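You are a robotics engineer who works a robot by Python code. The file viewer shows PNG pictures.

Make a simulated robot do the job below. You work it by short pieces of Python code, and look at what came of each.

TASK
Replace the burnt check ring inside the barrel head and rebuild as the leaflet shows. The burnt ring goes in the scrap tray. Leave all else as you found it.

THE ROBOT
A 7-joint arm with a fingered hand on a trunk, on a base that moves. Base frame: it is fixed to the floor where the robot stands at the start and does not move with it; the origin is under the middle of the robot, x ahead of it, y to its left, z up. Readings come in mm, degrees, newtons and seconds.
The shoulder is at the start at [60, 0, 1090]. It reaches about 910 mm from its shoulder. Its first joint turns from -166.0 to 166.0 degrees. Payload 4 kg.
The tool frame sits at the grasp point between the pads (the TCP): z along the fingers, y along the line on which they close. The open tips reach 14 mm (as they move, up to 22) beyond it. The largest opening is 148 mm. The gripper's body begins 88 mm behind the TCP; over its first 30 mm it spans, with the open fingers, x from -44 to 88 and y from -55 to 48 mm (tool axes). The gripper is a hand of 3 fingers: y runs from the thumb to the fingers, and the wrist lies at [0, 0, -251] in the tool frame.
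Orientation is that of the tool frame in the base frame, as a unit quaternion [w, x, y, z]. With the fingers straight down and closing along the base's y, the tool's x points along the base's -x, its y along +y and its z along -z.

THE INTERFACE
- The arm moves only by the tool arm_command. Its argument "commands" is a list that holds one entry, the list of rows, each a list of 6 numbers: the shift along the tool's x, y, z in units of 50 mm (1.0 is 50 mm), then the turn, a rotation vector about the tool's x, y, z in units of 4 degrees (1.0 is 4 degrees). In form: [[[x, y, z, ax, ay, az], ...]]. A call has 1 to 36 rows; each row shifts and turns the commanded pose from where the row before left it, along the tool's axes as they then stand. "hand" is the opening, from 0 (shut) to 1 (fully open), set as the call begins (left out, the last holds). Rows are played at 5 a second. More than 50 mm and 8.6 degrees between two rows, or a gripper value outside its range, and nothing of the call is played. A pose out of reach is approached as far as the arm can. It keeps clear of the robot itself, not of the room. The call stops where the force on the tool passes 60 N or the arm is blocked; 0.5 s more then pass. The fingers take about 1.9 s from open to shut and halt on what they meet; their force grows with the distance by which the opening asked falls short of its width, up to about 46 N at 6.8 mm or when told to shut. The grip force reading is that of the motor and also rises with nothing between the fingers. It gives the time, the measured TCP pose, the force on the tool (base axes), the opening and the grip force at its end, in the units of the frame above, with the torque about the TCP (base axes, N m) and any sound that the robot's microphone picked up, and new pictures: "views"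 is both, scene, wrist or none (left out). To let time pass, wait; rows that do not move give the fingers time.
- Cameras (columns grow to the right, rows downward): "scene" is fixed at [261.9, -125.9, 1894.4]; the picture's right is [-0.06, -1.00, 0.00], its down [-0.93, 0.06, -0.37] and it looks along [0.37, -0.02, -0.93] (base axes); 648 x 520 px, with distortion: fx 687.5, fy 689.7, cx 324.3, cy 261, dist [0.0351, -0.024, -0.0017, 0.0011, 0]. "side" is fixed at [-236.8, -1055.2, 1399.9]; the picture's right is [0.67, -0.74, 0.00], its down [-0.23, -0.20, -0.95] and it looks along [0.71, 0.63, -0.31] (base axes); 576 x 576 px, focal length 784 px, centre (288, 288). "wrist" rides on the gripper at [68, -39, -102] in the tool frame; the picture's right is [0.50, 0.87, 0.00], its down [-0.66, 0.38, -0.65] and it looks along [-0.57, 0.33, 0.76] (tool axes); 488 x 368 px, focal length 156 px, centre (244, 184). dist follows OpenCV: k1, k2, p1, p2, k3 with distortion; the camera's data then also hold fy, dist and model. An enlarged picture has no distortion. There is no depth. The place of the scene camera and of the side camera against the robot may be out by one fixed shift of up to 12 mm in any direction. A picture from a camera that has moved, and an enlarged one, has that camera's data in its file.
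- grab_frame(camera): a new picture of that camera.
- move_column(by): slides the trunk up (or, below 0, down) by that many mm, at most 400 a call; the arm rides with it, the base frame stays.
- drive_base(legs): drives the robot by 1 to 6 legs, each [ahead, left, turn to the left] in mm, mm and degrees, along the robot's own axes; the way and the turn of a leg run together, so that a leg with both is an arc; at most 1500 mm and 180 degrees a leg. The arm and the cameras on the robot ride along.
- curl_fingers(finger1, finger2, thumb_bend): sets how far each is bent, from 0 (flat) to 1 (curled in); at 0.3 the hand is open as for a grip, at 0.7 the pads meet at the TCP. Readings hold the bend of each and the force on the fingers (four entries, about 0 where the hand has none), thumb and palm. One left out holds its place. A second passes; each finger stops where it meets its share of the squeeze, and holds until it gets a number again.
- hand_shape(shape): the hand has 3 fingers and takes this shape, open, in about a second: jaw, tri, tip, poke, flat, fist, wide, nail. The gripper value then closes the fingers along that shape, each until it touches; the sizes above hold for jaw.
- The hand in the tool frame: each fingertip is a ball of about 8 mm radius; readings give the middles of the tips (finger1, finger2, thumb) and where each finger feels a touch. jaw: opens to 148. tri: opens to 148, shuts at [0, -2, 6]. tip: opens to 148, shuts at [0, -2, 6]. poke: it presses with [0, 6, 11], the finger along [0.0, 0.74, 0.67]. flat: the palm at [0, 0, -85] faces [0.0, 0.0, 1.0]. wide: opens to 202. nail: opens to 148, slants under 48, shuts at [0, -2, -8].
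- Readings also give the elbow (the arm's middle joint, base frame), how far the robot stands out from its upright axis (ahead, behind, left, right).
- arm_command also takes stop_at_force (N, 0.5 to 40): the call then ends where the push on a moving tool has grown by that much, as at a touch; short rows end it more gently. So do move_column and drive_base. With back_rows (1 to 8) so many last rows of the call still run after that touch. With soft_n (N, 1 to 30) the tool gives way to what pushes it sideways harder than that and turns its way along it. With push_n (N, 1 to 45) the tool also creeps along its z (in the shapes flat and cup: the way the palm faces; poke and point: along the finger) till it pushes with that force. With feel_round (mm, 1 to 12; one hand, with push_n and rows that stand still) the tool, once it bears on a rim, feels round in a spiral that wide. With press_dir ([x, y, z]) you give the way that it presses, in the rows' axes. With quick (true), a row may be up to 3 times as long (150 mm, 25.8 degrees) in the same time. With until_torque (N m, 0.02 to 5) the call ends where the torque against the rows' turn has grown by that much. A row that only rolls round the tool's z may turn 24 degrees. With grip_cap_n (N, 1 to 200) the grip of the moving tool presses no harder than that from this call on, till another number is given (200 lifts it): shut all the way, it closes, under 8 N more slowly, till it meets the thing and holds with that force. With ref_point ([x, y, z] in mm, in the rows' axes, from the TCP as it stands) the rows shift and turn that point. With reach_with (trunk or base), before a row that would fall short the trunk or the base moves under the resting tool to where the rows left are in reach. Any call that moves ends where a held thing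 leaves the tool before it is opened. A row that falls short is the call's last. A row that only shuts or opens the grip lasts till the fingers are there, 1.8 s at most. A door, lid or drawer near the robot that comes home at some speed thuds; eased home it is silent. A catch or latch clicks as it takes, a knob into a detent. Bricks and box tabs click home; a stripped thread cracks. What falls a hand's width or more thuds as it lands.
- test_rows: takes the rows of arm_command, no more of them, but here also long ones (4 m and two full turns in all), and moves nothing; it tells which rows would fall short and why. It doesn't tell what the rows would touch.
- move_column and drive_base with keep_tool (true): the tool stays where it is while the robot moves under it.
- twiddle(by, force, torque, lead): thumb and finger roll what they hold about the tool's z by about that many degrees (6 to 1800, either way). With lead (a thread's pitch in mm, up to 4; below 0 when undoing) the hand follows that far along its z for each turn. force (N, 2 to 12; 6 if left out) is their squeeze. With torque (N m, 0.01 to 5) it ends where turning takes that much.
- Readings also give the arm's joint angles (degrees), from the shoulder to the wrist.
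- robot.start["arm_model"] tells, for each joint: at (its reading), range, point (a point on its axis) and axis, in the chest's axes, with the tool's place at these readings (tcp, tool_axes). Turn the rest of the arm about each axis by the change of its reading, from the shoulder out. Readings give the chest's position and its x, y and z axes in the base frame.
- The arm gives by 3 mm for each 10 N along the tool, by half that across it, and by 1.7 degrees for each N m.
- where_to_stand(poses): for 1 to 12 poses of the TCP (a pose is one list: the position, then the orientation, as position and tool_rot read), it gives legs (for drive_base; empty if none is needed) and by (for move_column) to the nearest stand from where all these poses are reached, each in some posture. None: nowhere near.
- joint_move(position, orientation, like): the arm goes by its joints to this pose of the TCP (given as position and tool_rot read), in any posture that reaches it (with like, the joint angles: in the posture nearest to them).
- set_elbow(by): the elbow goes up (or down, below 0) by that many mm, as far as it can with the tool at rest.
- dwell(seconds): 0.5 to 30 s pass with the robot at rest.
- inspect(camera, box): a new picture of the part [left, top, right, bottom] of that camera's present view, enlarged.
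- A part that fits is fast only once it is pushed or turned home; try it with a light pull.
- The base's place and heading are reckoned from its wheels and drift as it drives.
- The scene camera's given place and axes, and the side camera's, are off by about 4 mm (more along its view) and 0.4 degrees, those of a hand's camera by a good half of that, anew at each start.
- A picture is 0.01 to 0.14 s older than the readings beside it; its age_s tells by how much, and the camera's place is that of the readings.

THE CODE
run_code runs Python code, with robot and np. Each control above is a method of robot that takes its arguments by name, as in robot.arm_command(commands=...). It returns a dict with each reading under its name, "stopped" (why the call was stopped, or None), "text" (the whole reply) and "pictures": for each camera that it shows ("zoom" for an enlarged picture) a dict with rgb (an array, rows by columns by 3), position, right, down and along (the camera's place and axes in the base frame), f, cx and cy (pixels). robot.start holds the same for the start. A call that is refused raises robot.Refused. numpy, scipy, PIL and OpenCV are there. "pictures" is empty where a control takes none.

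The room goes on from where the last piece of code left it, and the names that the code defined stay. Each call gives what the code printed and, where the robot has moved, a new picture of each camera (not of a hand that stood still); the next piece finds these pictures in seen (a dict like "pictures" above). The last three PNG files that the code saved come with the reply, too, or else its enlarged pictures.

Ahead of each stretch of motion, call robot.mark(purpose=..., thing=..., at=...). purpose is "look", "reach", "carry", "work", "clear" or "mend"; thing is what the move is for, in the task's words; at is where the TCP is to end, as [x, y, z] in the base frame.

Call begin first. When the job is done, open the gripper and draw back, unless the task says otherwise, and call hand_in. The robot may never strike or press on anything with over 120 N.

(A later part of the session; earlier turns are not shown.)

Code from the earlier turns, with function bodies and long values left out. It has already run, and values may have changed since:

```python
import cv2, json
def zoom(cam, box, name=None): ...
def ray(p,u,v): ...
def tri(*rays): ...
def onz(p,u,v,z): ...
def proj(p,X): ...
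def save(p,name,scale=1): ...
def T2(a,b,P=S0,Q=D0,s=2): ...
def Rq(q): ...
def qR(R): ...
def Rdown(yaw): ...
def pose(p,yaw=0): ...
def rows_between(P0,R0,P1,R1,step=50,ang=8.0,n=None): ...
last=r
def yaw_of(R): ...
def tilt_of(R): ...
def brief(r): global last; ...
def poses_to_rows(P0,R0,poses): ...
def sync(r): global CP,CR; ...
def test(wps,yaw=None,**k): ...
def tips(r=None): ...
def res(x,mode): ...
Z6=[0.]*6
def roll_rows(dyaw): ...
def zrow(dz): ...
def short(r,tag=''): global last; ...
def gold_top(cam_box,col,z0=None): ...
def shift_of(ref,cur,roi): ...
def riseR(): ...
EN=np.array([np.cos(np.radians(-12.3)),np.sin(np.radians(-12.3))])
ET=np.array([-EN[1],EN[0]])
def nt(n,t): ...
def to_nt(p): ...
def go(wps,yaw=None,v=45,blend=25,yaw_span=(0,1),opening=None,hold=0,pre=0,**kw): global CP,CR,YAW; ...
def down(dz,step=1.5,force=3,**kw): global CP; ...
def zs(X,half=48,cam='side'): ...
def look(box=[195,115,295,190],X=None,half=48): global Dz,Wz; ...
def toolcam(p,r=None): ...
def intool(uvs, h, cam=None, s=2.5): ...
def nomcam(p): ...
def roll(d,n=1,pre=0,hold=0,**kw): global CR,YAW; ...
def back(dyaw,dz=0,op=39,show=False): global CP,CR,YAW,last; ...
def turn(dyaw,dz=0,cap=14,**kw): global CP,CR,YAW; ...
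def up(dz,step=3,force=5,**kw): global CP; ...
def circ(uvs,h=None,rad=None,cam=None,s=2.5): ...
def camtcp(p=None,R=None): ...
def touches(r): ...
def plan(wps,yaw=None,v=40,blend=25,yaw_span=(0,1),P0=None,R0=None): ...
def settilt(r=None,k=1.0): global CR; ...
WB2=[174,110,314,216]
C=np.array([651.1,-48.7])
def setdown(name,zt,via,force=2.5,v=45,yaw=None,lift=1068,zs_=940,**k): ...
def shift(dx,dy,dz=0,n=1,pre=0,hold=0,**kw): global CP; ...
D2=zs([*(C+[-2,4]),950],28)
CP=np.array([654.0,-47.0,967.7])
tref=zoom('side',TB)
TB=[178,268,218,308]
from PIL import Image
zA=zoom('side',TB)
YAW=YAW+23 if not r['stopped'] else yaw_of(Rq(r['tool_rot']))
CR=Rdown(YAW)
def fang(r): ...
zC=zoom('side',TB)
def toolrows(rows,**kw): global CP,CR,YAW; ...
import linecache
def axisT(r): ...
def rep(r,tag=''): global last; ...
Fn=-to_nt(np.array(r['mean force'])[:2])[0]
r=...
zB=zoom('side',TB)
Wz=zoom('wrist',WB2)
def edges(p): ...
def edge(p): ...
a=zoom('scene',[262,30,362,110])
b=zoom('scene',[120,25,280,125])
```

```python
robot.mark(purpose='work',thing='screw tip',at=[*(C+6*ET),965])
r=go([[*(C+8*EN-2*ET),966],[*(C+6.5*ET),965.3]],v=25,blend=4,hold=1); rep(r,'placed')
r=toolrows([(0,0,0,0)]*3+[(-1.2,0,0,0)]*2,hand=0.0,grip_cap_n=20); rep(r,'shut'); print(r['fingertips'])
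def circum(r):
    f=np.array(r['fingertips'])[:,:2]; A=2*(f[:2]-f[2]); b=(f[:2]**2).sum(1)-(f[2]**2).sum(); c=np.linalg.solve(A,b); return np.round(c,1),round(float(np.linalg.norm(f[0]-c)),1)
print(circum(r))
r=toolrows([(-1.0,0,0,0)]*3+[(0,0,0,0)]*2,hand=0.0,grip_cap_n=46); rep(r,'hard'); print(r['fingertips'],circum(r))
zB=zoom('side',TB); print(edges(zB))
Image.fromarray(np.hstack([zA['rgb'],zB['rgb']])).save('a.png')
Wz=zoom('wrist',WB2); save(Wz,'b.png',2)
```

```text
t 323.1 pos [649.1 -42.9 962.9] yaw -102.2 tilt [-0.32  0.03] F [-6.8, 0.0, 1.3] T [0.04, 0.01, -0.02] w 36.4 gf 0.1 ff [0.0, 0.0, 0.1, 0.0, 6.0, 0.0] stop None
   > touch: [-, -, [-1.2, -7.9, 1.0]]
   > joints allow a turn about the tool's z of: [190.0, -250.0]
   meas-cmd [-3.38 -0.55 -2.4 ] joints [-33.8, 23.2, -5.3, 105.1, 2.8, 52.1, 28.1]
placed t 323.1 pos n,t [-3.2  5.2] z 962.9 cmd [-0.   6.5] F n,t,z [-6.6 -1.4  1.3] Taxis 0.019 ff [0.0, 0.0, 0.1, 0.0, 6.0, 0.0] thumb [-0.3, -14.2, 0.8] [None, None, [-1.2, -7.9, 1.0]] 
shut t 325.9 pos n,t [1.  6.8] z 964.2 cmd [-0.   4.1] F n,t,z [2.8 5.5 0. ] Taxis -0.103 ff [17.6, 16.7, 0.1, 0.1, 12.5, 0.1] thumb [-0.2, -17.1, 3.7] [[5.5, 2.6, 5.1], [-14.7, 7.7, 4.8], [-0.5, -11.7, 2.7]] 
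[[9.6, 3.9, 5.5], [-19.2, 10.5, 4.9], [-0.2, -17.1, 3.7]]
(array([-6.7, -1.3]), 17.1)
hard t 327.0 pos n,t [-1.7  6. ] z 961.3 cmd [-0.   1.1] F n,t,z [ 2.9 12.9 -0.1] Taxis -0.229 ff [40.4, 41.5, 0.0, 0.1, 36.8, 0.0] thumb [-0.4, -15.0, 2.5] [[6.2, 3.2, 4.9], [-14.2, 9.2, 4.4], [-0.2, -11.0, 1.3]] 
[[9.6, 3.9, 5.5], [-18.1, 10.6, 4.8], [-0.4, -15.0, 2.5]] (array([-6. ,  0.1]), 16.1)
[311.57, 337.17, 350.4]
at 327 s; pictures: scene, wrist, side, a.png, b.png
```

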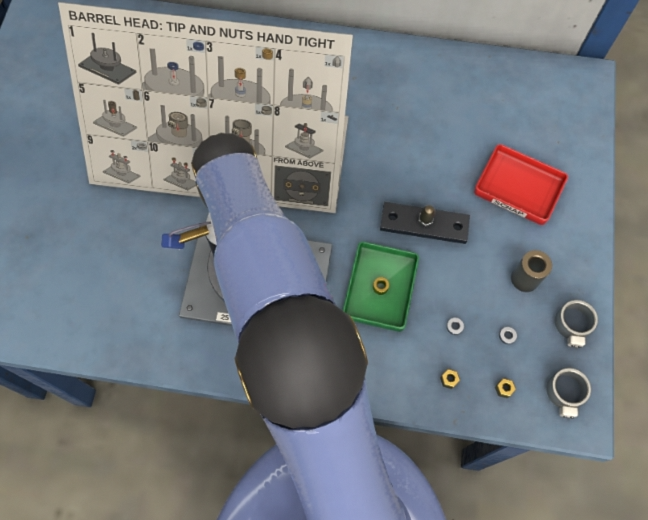

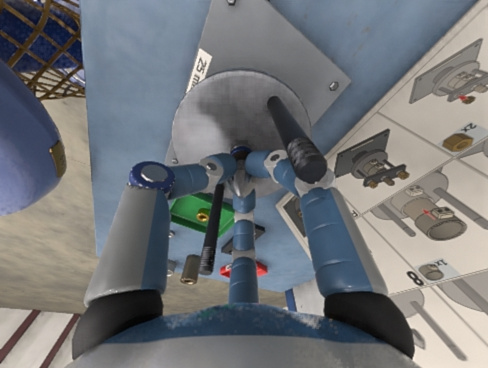

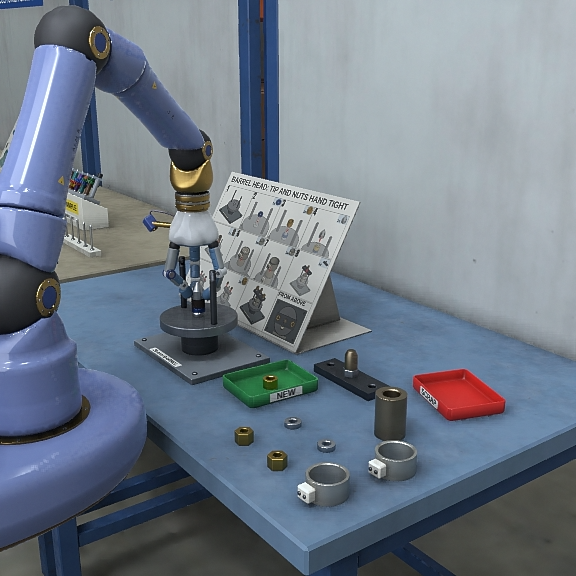

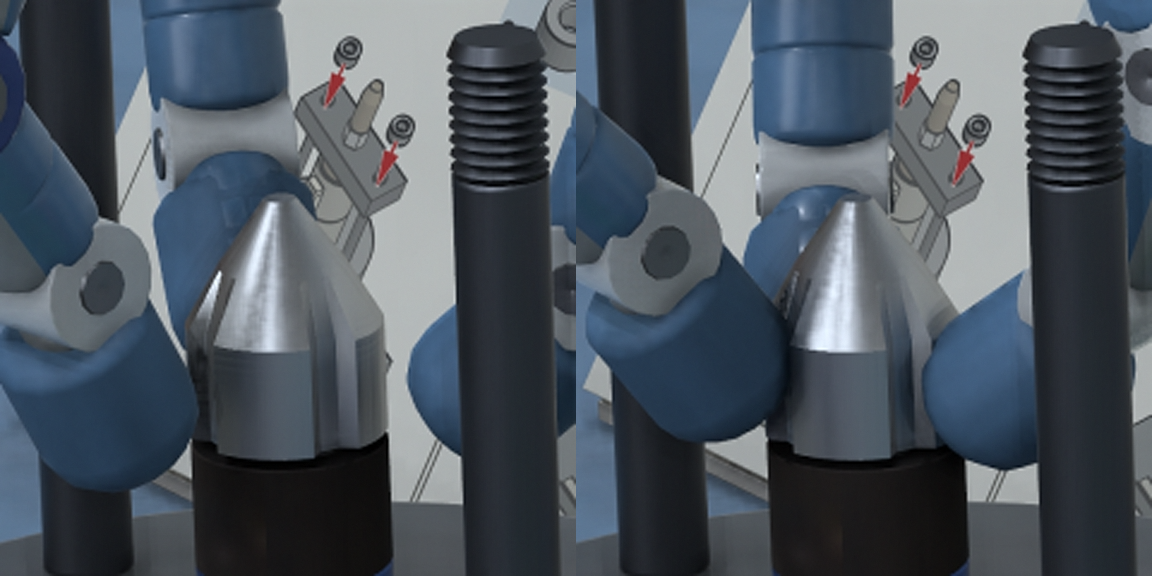

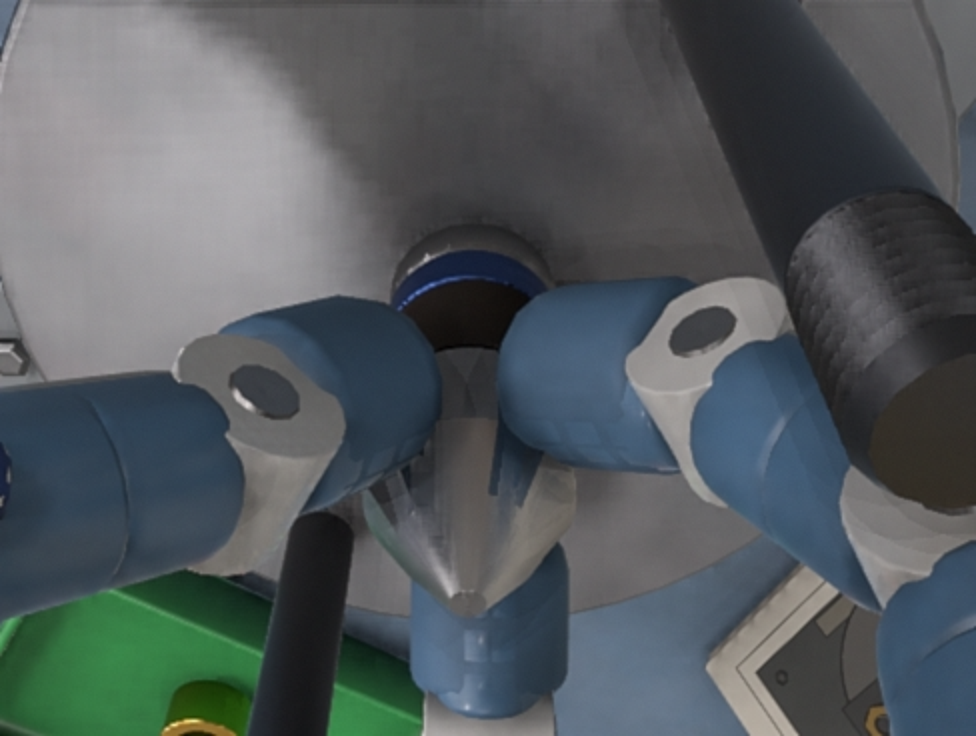

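```python
robot.mark(purpose='work',thing='screw tip',at=[*C,964])
for i in range(4):
    r=toolrows([(-1.25,0,0,0)]*2+[(0,0,0,0)]*2); rep(r,'push'); c,R_=circum(r); print('   ',r['fingertips'],c,R_)
    zB=zoom('side',TB); e=edges(zB); print('   ',e)
    if r['stopped'] or abs(e[0]-311.5)>2 or c[0]>-2.5 or np.linalg.norm(r['wrist_force'])>40: break
Image.fromarray(np.hstack([zA['rgb'],zB['rgb']])).save('a.png')
Wz=zoom('wrist',WB2); save(Wz,'b.png',2)
```

```text
push t 327.9 pos n,t [-0.6  4.6] z 960.8 cmd [-0.  -1.4] F n,t,z [ 4.  20.2 -1.9] Taxis -0.250 ff [43.6, 39.8, 0.0, 0.0, 39.3, 0.1] thumb [-0.4, -15.0, 2.5] [[7.8, 1.8, 3.8], [-13.0, 9.0, 3.7], [-0.8, -11.0, 2.5]] 
    [[10.8, 2.9, 5.1], [-15.8, 12.0, 4.0], [-0.4, -15.0, 2.5]] [-4.9  0.3] 16.0
    [317.07, 340.81, 347.8]
at 328 s; pictures: scene, wrist, side, a.png, b.png
```

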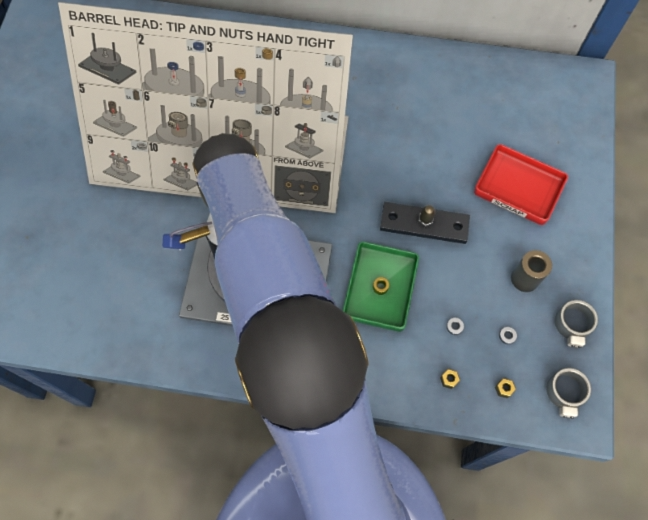

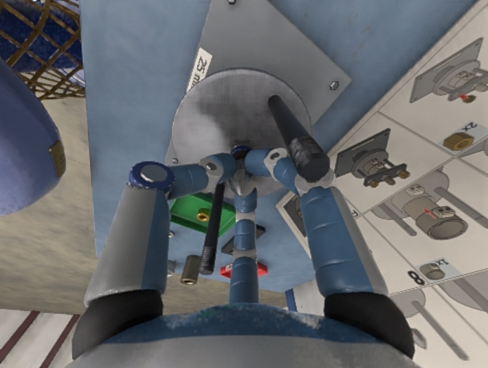

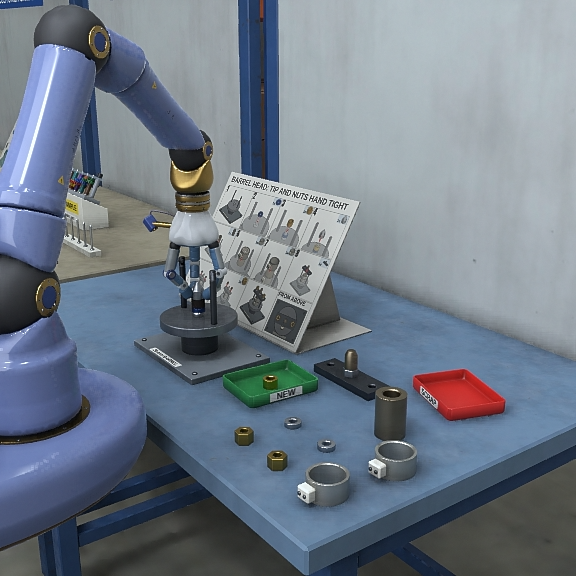

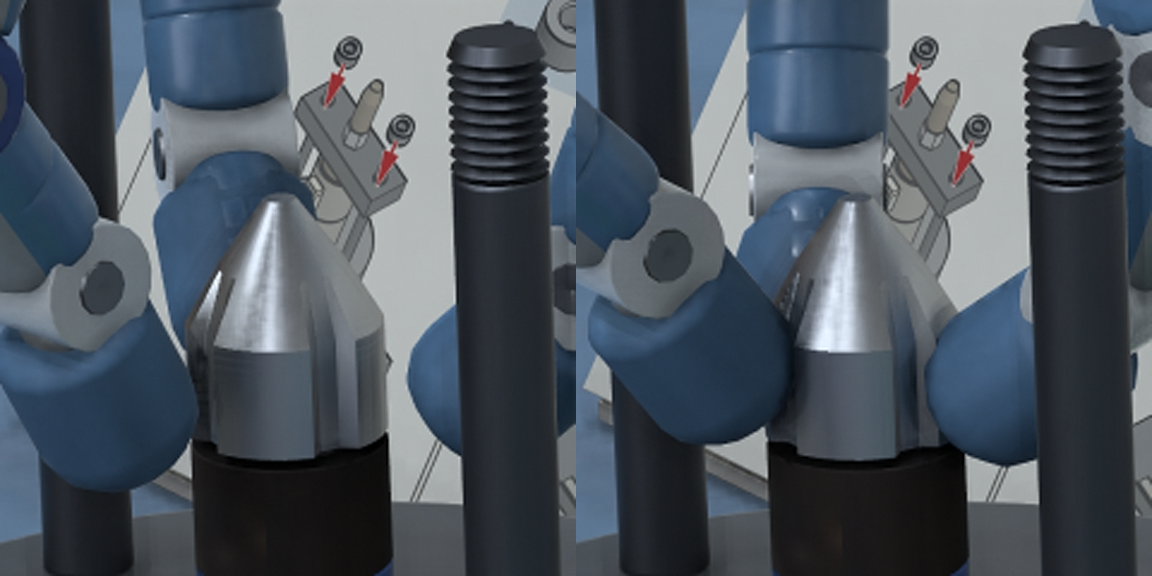

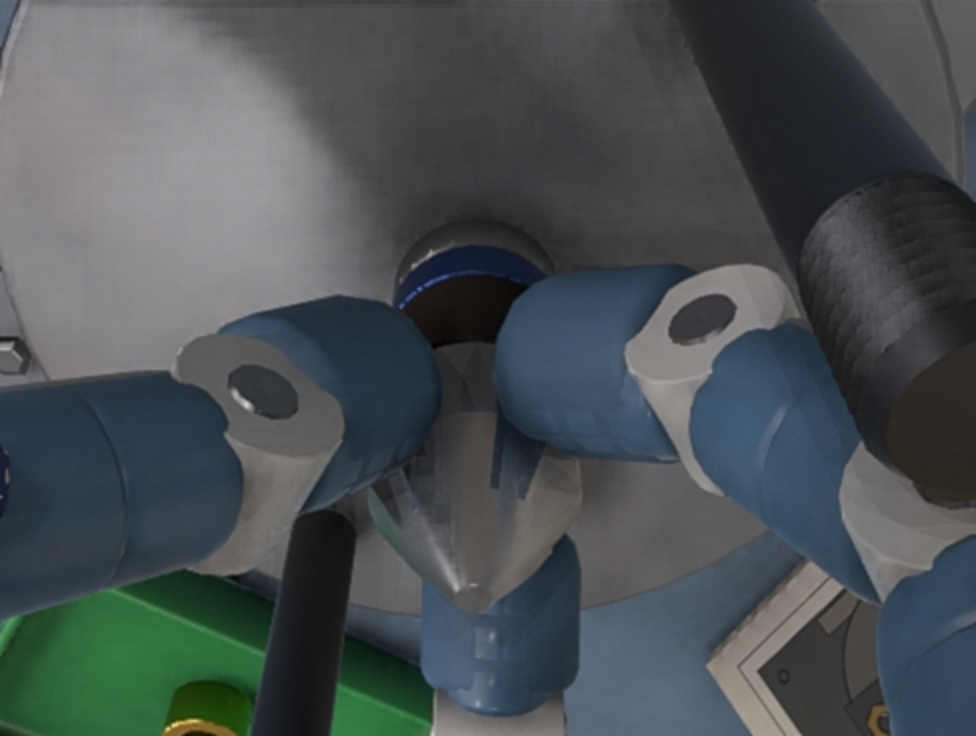

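```python
robot.mark(purpose='work',thing='screw tip',at=[*C,964])
ims=[zA['rgb']]
for i in range(2):
    r=toolrows([(-0.8,0,0,2.3)]*2+[(0,0,0,0)]*2); rep(r,'push'); c,R_=circum(r); print('   ',r['fingertips'],c,R_,YAW)
    zB=zoom('side',TB); ims.append(zB['rgb'])
    if r['stopped'] or c[0]>0 or np.linalg.norm(r['wrist_force'])>40: break
Image.fromarray(np.hstack(ims)).save('a.png')
Wz=zoom('wrist',WB2); save(Wz,'b.png',2)
```

```text
push t 329.2 pos n,t [-3.  -4.5] z 966.8 cmd [ 0. -3.] F n,t,z [-4.9  1.2 -0.5] Taxis 0.044 ff [16.4, 17.3, 0.1, 0.0, 0.0, 0.0] thumb [0.4, -14.7, 2.3] [[8.0, -10.1, 3.9], [10.6, 7.8, -3.8], None] 
    [[7.2, -12.7, -0.1], [15.1, 9.6, -9.7], [0.4, -14.7, 2.3]] [-1.   2.8] 17.5 -97.7
push t 329.9 pos n,t [-0.8 -0.6] z 972.6 cmd [ 0. -3.] F n,t,z [-0.3 -0.4  0.3] Taxis -0.010 ff [0.0, 0.0, 0.1, 0.0, 0.1, 0.0] thumb [-0.1, -37.0, 5.3] None stopped in row 2: the held thing left the tool; the commanded pose is now the measured one
    [[-22.1, -18.3, -20.0], [19.6, -4.4, -12.7], [-0.1, -37.0, 5.3]] [ -0.1 -14.7] 22.3 -97.7
at 331 s; pictures: scene, wrist, side, a.png, b.png
```

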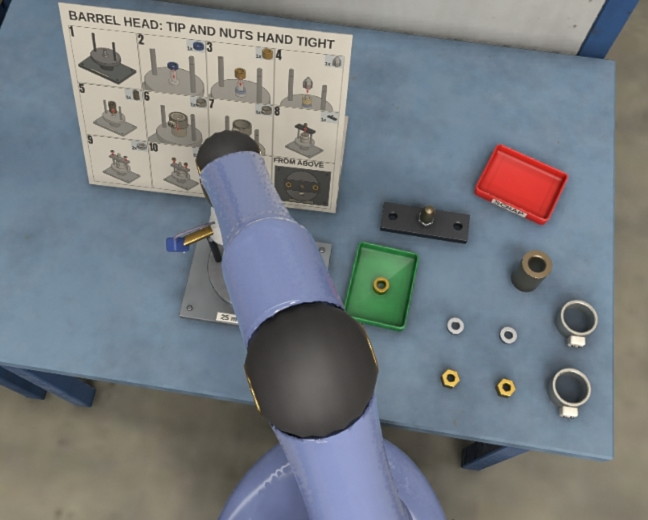

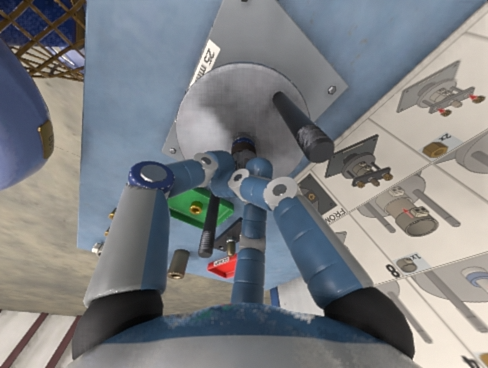

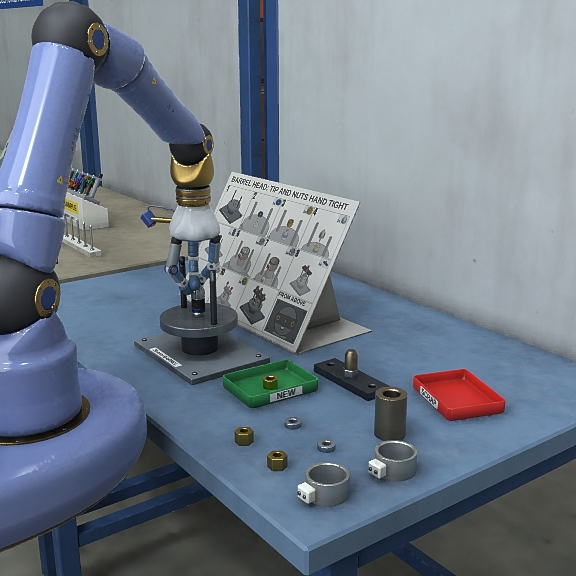

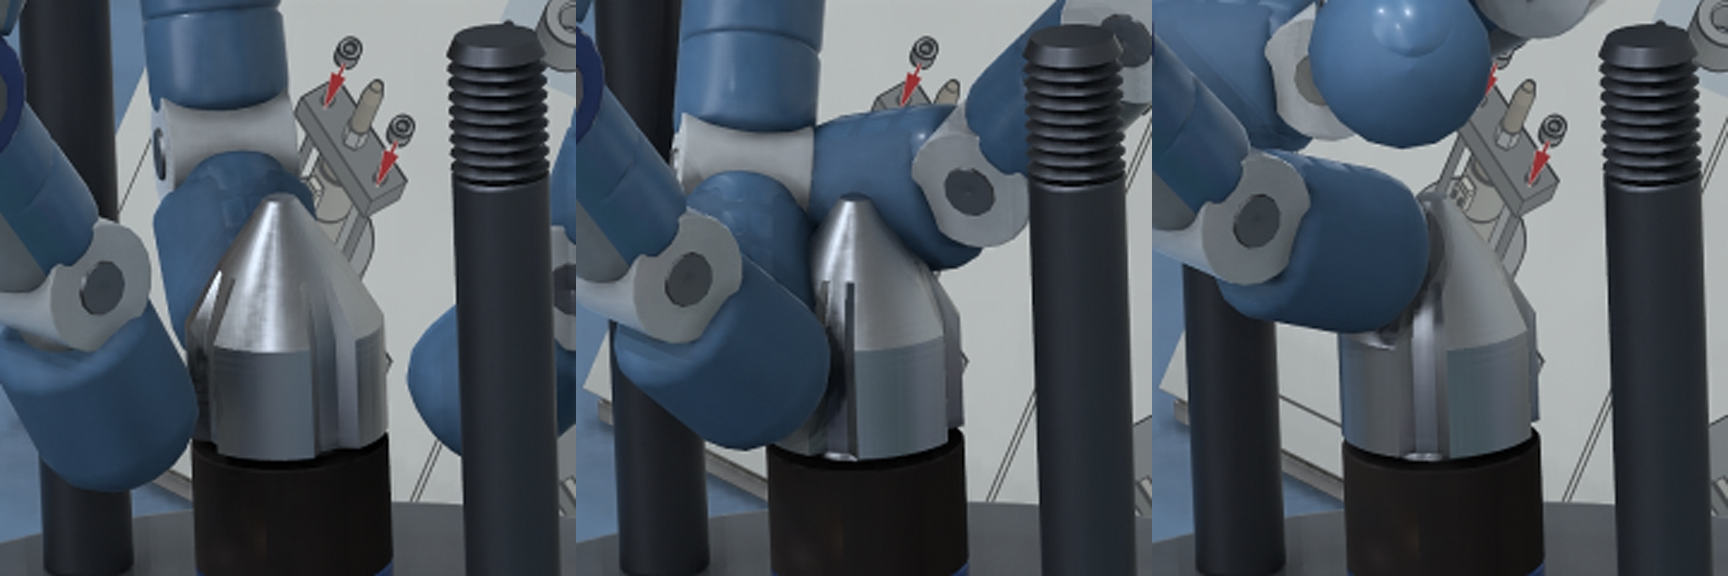

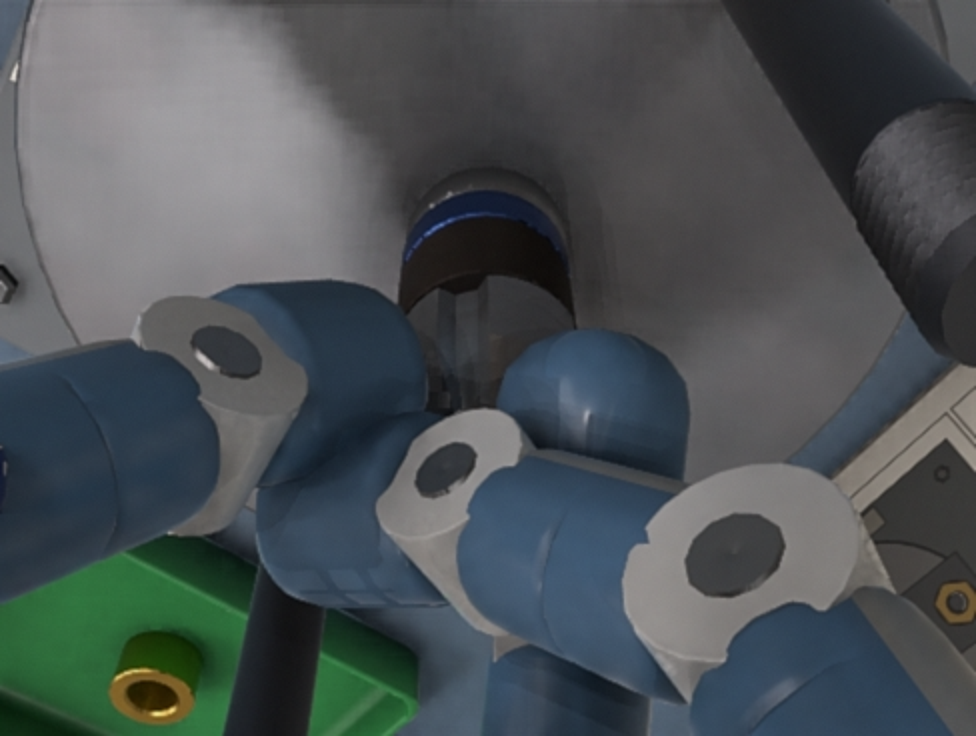

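```python
sync(last); print(CP,YAW,yaw_of(Rq(last['tool_rot'])))
YAW=yaw_of(Rq(last['tool_rot']))
robot.mark(purpose='mend',thing='screw tip',at=[*C,993])
r=go([[*C,994]],-102.3,v=12); print(r['fingertips'])
r=robot.arm_command(commands=[[Z6]*4],hand=44/148,grip_cap_n=14); rep(r,'open'); print(r['fingertips'])
zB=zoom('side',TB)
Image.fromarray(np.hstack([zA['rgb'],zB['rgb']])).save('a.png')
Wz=zoom('wrist',WB2); save(Wz,'b.png',2)
```

```text
[650.2 -49.1 972.6] -97.7 -97.45447913871091
t 332.3 pos [652.4 -48.8 984.6] yaw -100.4 tilt [0.35 0.29] F [4.1, 2.0, 3.8] T [0.02, -0.02, -0.05] w 6.1 gf 10.7 ff [0.0, 0.1, 0.0, 0.1, 0.0, 0.0] stop stopped in row 3: the held thing left the tool; the commanded pose is now the measured one
   > joints allow a turn about the tool's z of: [190.0, -250.0]
   > stopped in row 3: the held thing left the tool; the commanded pose is now the measured one
   meas-cmd [0. 0. 0.] joints [-32.6, 20.9, -4.9, 104.5, 2.5, 54.3, 25.6]
[[-11.3, -9.2, -5.5], [7.2, 4.9, 1.1], [0.0, -14.7, 2.9]]
open t 334.7 pos n,t [1.5 0.3] z 984.3 cmd [1.3 0.2] F n,t,z [-0.3 -0.1  1.5] Taxis -0.000 ff [0.1, 0.0, 0.0, 0.0, 0.0, 0.0] thumb [-0.3, -29.8, 6.5] None 
[[26.1, 14.6, 5.8], [-24.3, 14.8, 5.5], [-0.3, -29.8, 6.5]]
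at 335 s; pictures: scene, wrist, side, a.png, b.png
```

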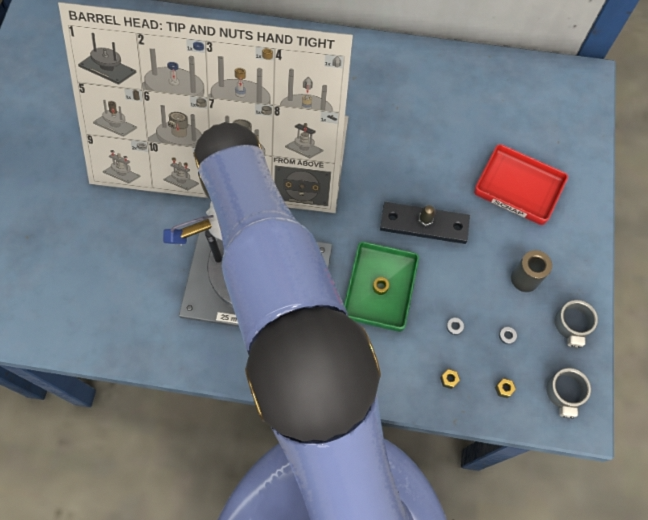

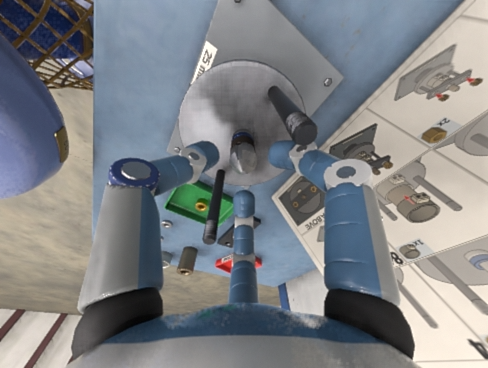

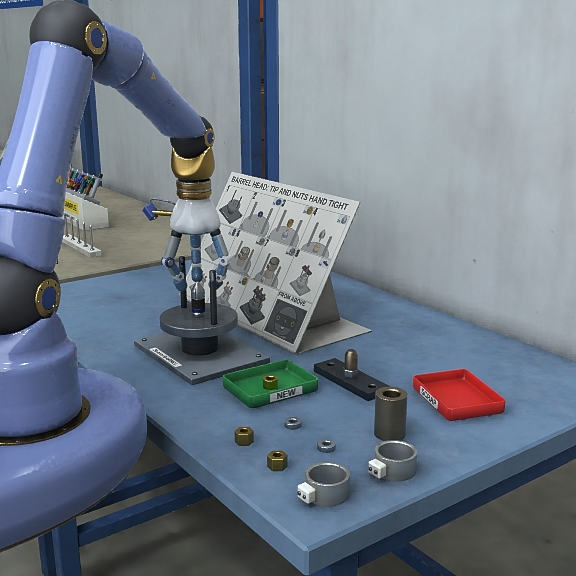

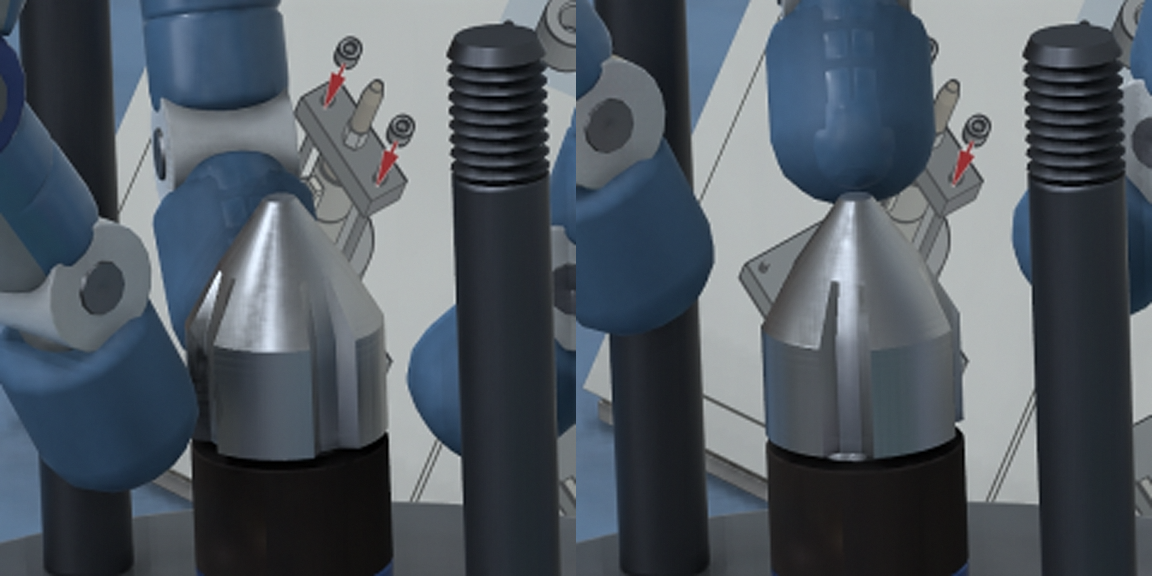

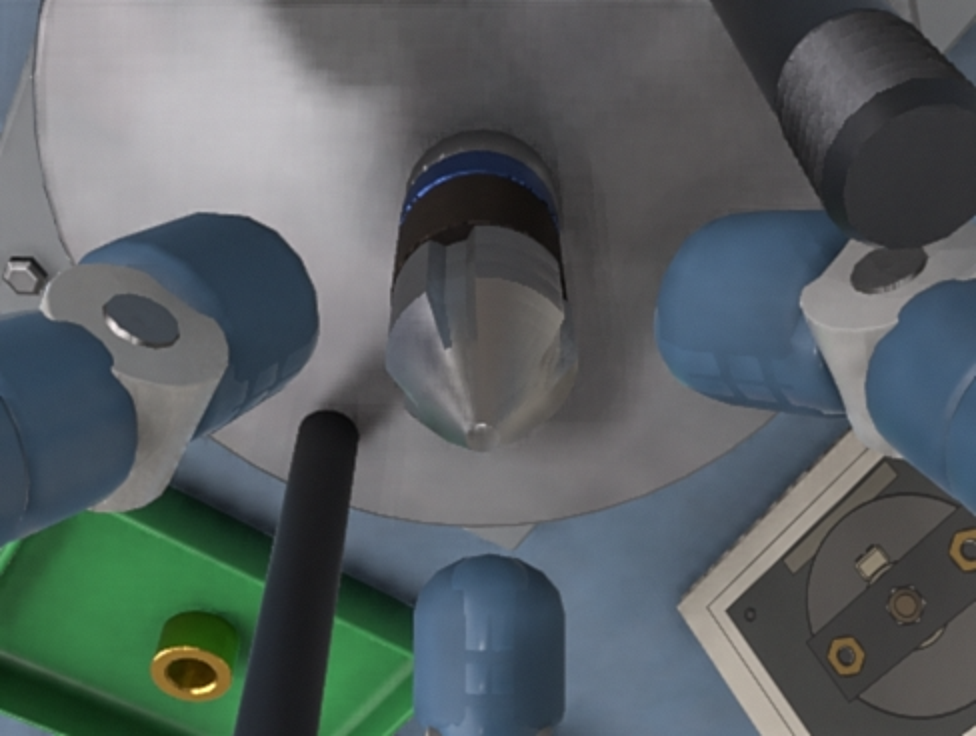

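```python
RH=29.8
def O_(R,th,z):
    th=np.radians(th); return np.array([*(C+(RH-R*np.cos(th))*EN-R*np.sin(th)*ET),z])
def play(pts,**kw):
    global CP
    rows=[];p=CP.copy()
    for q in pts:
        d=CR.T@(np.array(q)-p)/50; rows.append([*map(float,d),0,0,0]); p=np.array(q,float)
    r=robot.arm_command(commands=[rows],**kw)
    if r['stopped']: sync(r)
    else: CP=p
    return r
def arc(s,z,A=62,n=6,Rc=13.0):
    return [O_(Rc+1.3*np.sin(np.radians(t))**2,t,z) for t in s*np.linspace(-A,A,n+1)]
def ret(s,z,A=62):
    return [O_(24,s*(A+4),z),O_(26,s*28,z),O_(26,-s*28,z),O_(23,-s*(A+2),z)]
def rise(p=None):
    p=p or zoom('side',TB); dx,dy,mx=shift_of(zA['rgb'],p['rgb'],(255,190,297,240)); return round(-dy/ (576/40*784/1430)/0.96,2),dx,round(mx,2)
def apex_v(p):
    g=p['rgb'].astype(float); col=g[150:230,268:282].mean(1); return col
print(rise(zB))
robot.mark(purpose='work',thing='screw tip',at=list(O_(24,66,966.5)))
r=go([O_(23,-64,966.5)],-102.3,v=12); 
a=arc(1,966.5)
r=play(a[:4]); rep(r,'mid')
r=play(a[4:]+ret(1,966.5)[:2]); rep(r,'end')
zB=zoom('side',TB); print(rise(zB))
Image.fromarray(np.hstack([zA['rgb'],zB['rgb']])).save('a.png')
Wz=zoom('wrist',WB2); save(Wz,'b.png',2)
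```

```text
(np.float32(0.13), 1, 0.93)
t 336.2 pos [673.3 -32.9 967.2] yaw -102.0 tilt [-0.31  0.2 ] F [-1.1, -1.0, 0.0] T [0.02, -0.04, 0.03] w 44.2 gf 0.1 ff [0.1, 0.0, 0.1, 0.0, 0.0, 0.0] stop None
   > joints allow a turn about the tool's z of: [190.0, -250.0]
   meas-cmd [-1.47 -0.2   0.7 ] joints [-33.4, 26.6, -4.8, 99.2, 3.0, 54.5, 28.0]
mid t 337.4 pos n,t [14.8  0.7] z 965.6 cmd [16.8 -0. ] F n,t,z [-2.9 -0.1  0.8] Taxis -0.010 ff [0.0, 0.1, 0.1, 0.1, 3.0, 0.0] thumb [0.0, -32.3, 7.6] [None, None, [1.9, -26.3, 6.2]] 
end t 339.0 pos n,t [  7.  -12.7] z 967.9 cmd [  6.8 -12.2] F n,t,z [-0.8  0.8  0.5] Taxis -0.015 ff [0.1, 0.0, 0.1, 0.1, 0.0, 0.0] thumb [0.2, -28.8, 5.5] None 
(np.float32(-15.68), 179, 0.85)
at 339 s; pictures: scene, wrist, side, a.png, b.png
```

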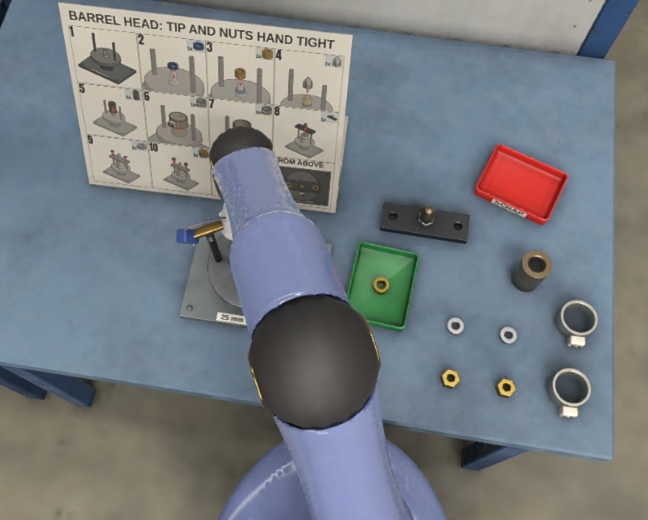

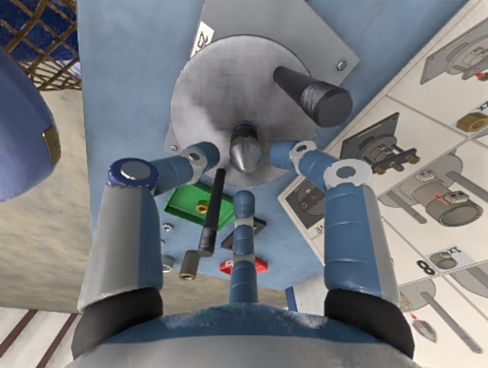

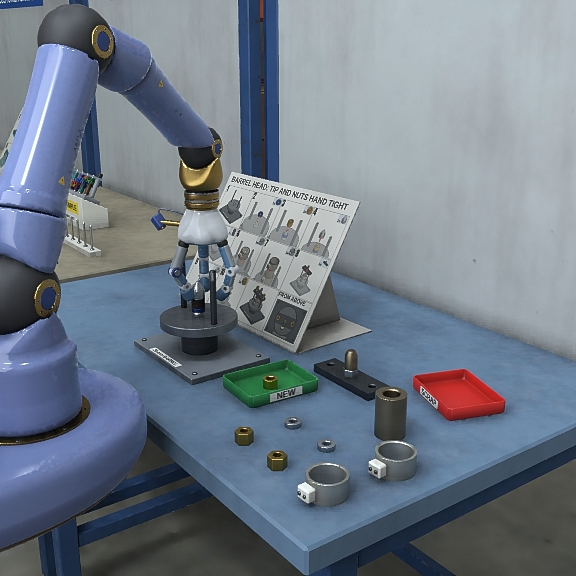

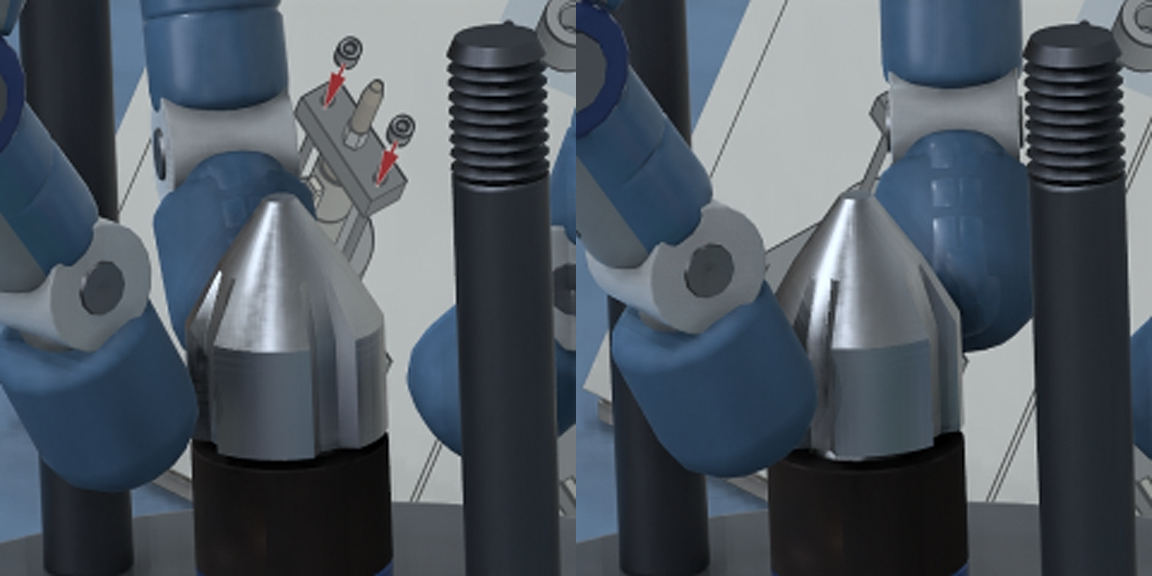

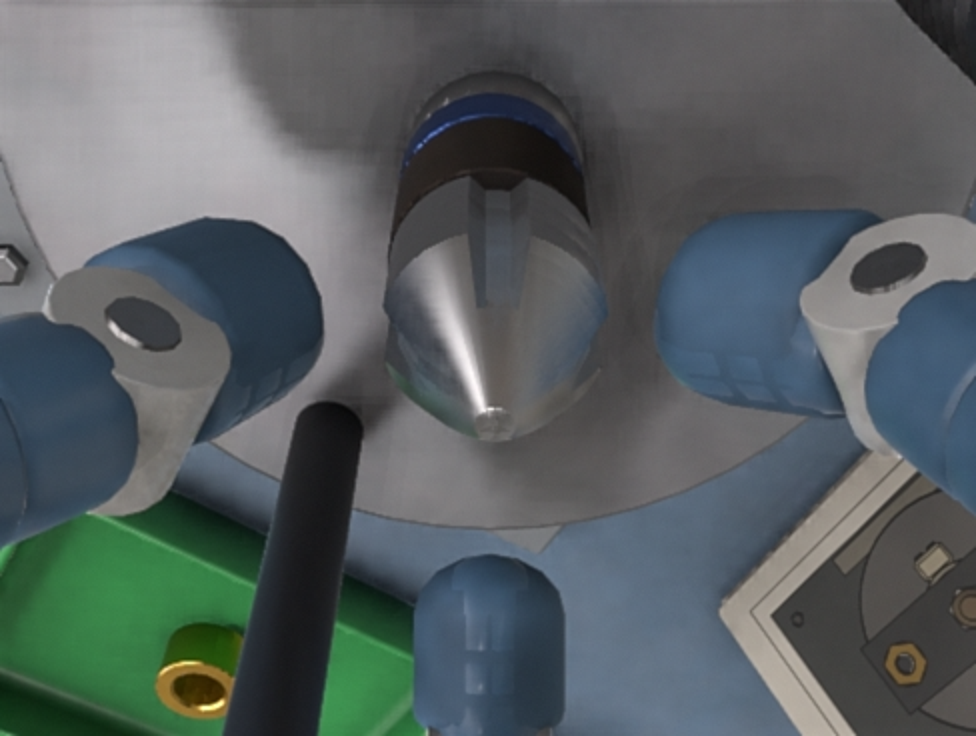

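```python
def vprof(p,u0,u1,v0,v1):
    g=cv2.cvtColor(p['rgb'],cv2.COLOR_RGB2GRAY).astype(float); pr=g[v0:v1,u0:u1].mean(1); d=np.abs(np.diff(pr)); i=int(np.argmax(d)); a=max(i-3,0); w=d[a:i+4]
    return round(v0+float((w*np.arange(a,a+len(w))).sum()/w.sum()),2)
def marks(p): return [vprof(p,272,292,335,365),vprof(p,272,292,430,463),vprof(p,272,282,165,202),vprof(p,480,510,10,50)]
z2=zoom('side',TB)
print(marks(tref),marks(zA),marks(zB),marks(z2))
crop=lambda p:cv2.resize(p['rgb'][170:500,170:410],None,fx=2.5,fy=2.5,interpolation=cv2.INTER_CUBIC)
Image.fromarray(np.hstack([crop(zA),crop(z2)])).save('a.png')
```

```text
[351.3, 459.63, 184.8, 23.29] [351.29, 459.57, 199.3, 23.42] [347.92, 459.68, 198.03, 23.41] [347.94, 459.68, 198.02, 23.43]
at 339 s; pictures: a.png
```

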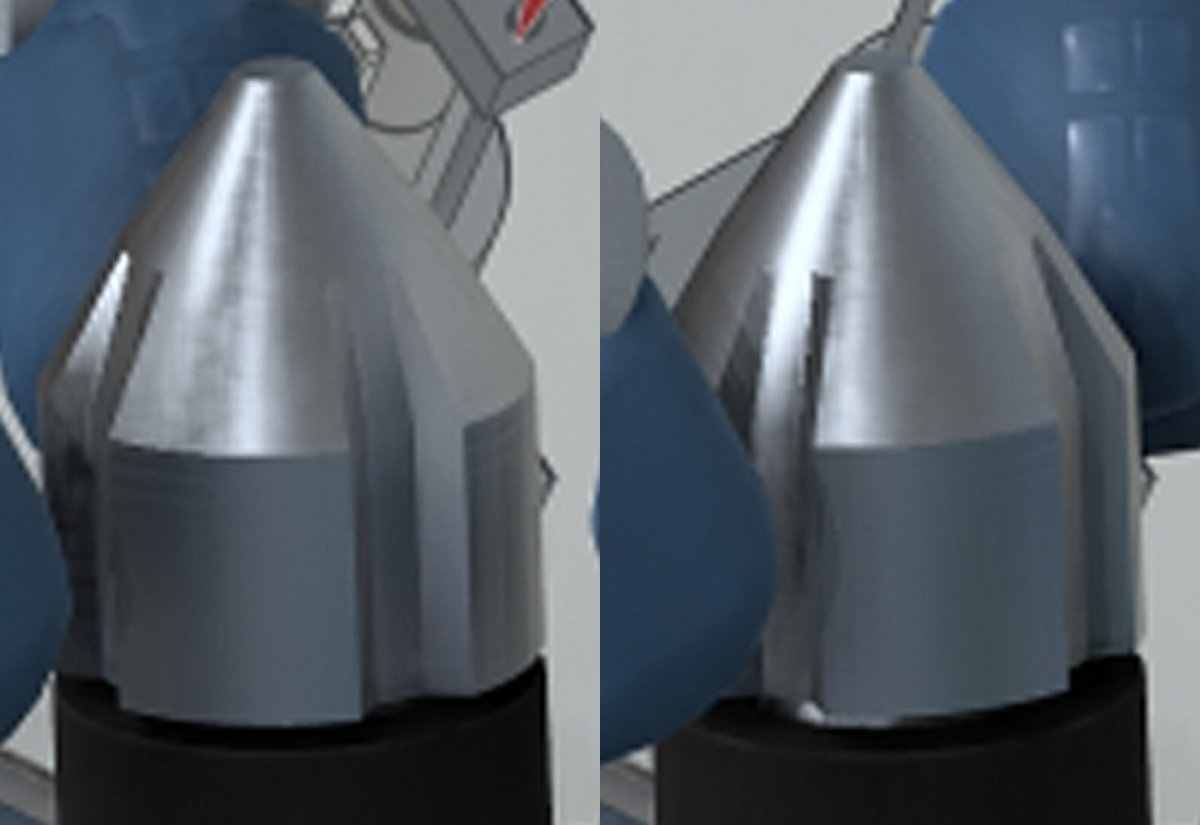

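```python
def arc(s,z,A=62,n=6,Rc=9.5,k=2.5):
    return [O_(Rc+k*np.sin(np.radians(t))**2,t,z) for t in s*np.linspace(-A,A,n+1)]
def tiprise(p=None,guess=0):
    p=p or zoom('side',TB); v=int(351.3-guess*7.8)
    best=None
    g=cv2.cvtColor(p['rgb'],cv2.COLOR_RGB2GRAY).astype(float)
    out=[]
    for u in (255,270,285,300):
        vv=vprof(p,u,u+12,v-16,v+10); out.append(round((351.3-vv)/7.8,2))
    return out
robot.mark(purpose='work',thing='screw tip',at=list(O_(24,66,966.5)))
a=arc(1,966.5)
r=play(ret(1,966.5)[2:]+a[:4]); rep(r,'mid')
r=play(a[4:]+ret(1,966.5)[:2]); rep(r,'end')
zB=zoom('side',TB); print(tiprise(zB,1.0))
Image.fromarray(np.hstack([z2['rgb'],zB['rgb']])).save('a.png')
Wz=zoom('wrist',WB2); save(Wz,'b.png',2)
```

```text
mid t 340.7 pos n,t [17.2  1.1] z 965.4 cmd [20.3 -0. ] F n,t,z [-6.   2.7 -1. ] Taxis -0.027 ff [0.1, 0.1, 0.1, 0.0, 5.9, 0.0] thumb [0.1, -34.3, 6.6] [None, None, [-0.6, -28.6, 6.2]] 
end t 342.2 pos n,t [  6.5 -12.4] z 962.5 cmd [  6.8 -12.2] F n,t,z [0.3 0.5 0.3] Taxis 0.047 ff [0.1, 0.0, 0.0, 0.0, 0.1, 0.1] thumb [1.2, -25.9, 5.8] None 
[1.61, 0.84, 0.87, 0.92]
at 342 s; pictures: scene, wrist, side, a.png, b.png
```

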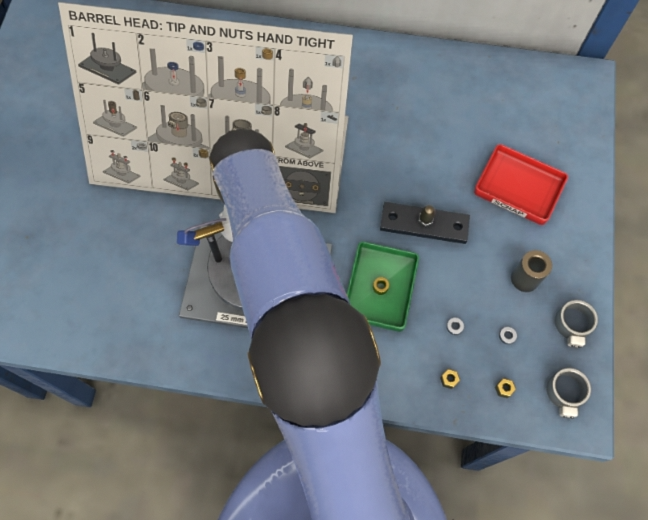

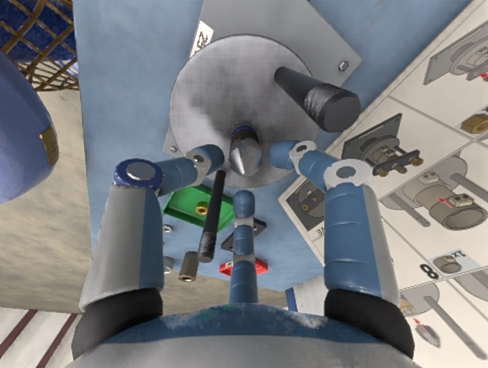

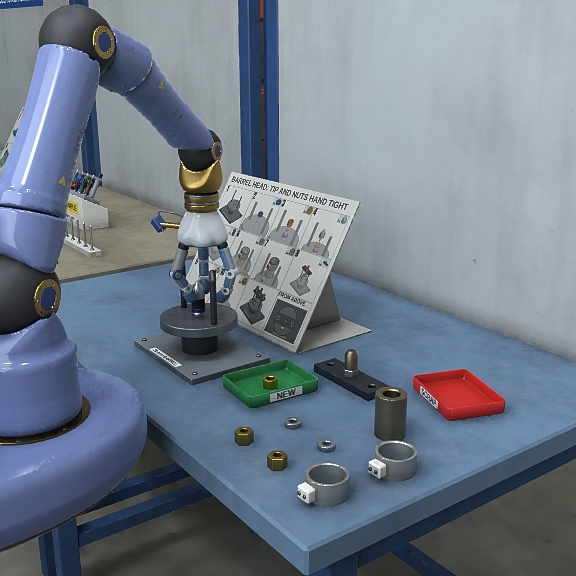

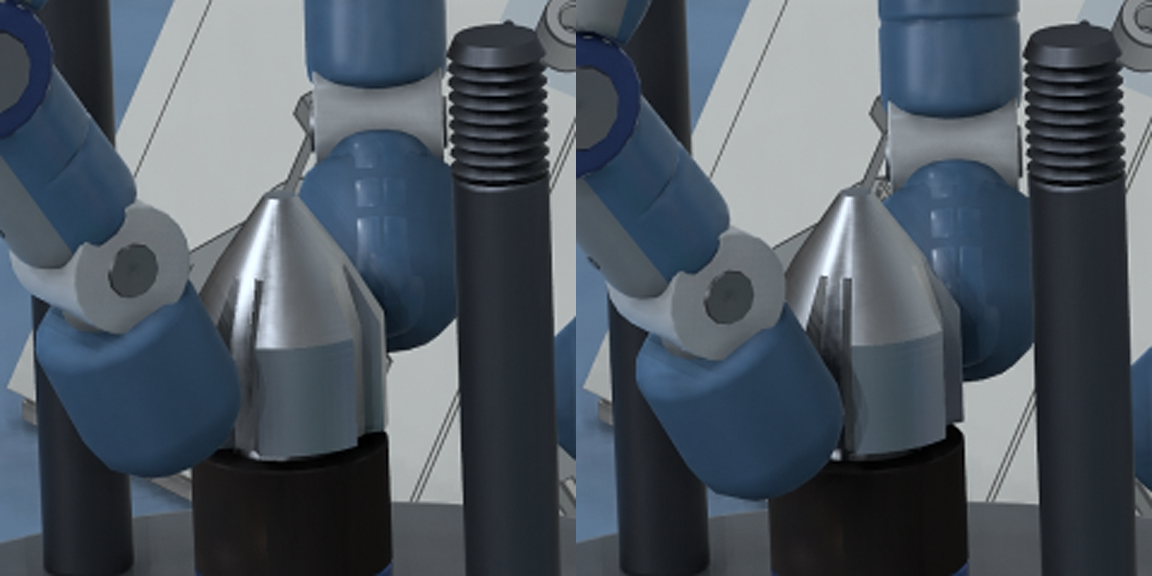

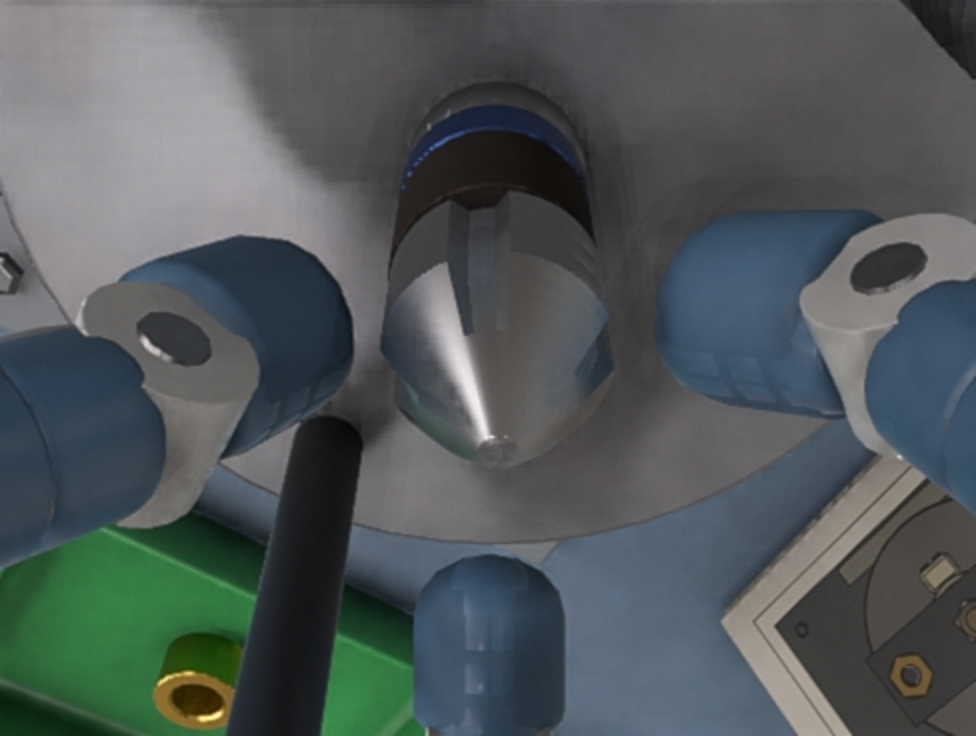

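```python
robot.mark(purpose='work',thing='screw tip',at=list(O_(24,66,967.5)))
a=arc(1,967.5)
ims=[zB['rgb']]
r=play(ret(1,967.5)[2:]+a[:3]); rep(r,'1'); ims.append(zoom('side',TB)['rgb'])
r=play(a[3:5]); rep(r,'2'); ims.append(zoom('side',TB)['rgb'])
r=play(a[5:]+ret(1,967.5)[:2]); rep(r,'end')
zB=zoom('side',TB); print(tiprise(zB,1.4)); ims.append(zB['rgb'])
Image.fromarray(np.hstack([i[150:520,130:430] for i in ims])).save('a.png')
Wz=zoom('wrist',WB2); save(Wz,'b.png',2)
```

```text
1 t 343.7 pos n,t [16.2  5.2] z 965.8 cmd [20.6  3.5] F n,t,z [-4.2  3.7  0.1] Taxis -0.019 ff [0.0, 0.0, 0.1, 0.0, 5.5, 0.0] thumb [0.3, -34.0, 6.8] [None, None, [-2.6, -27.8, 6.5]] 
2 t 344.8 pos n,t [15.1 -1.9] z 963.8 cmd [20.6 -3.5] F n,t,z [-8.5 -0.1  0.3] Taxis -0.028 ff [0.0, 0.0, 0.0, 0.0, 8.2, 0.0] thumb [0.4, -31.3, 5.6] [None, None, [0.9, -26.8, 5.5]] 
end t 346.4 pos n,t [  4.3 -12.1] z 966.6 cmd [  6.8 -12.2] F n,t,z [1.3 0.1 0. ] Taxis 0.006 ff [0.0, 0.0, 0.0, 0.1, 0.0, 0.0] thumb [-0.2, -30.2, 5.6] None 
[1.18, 1.17, 0.93, 3.02]
at 346 s; pictures: scene, wrist, side, a.png, b.png
```

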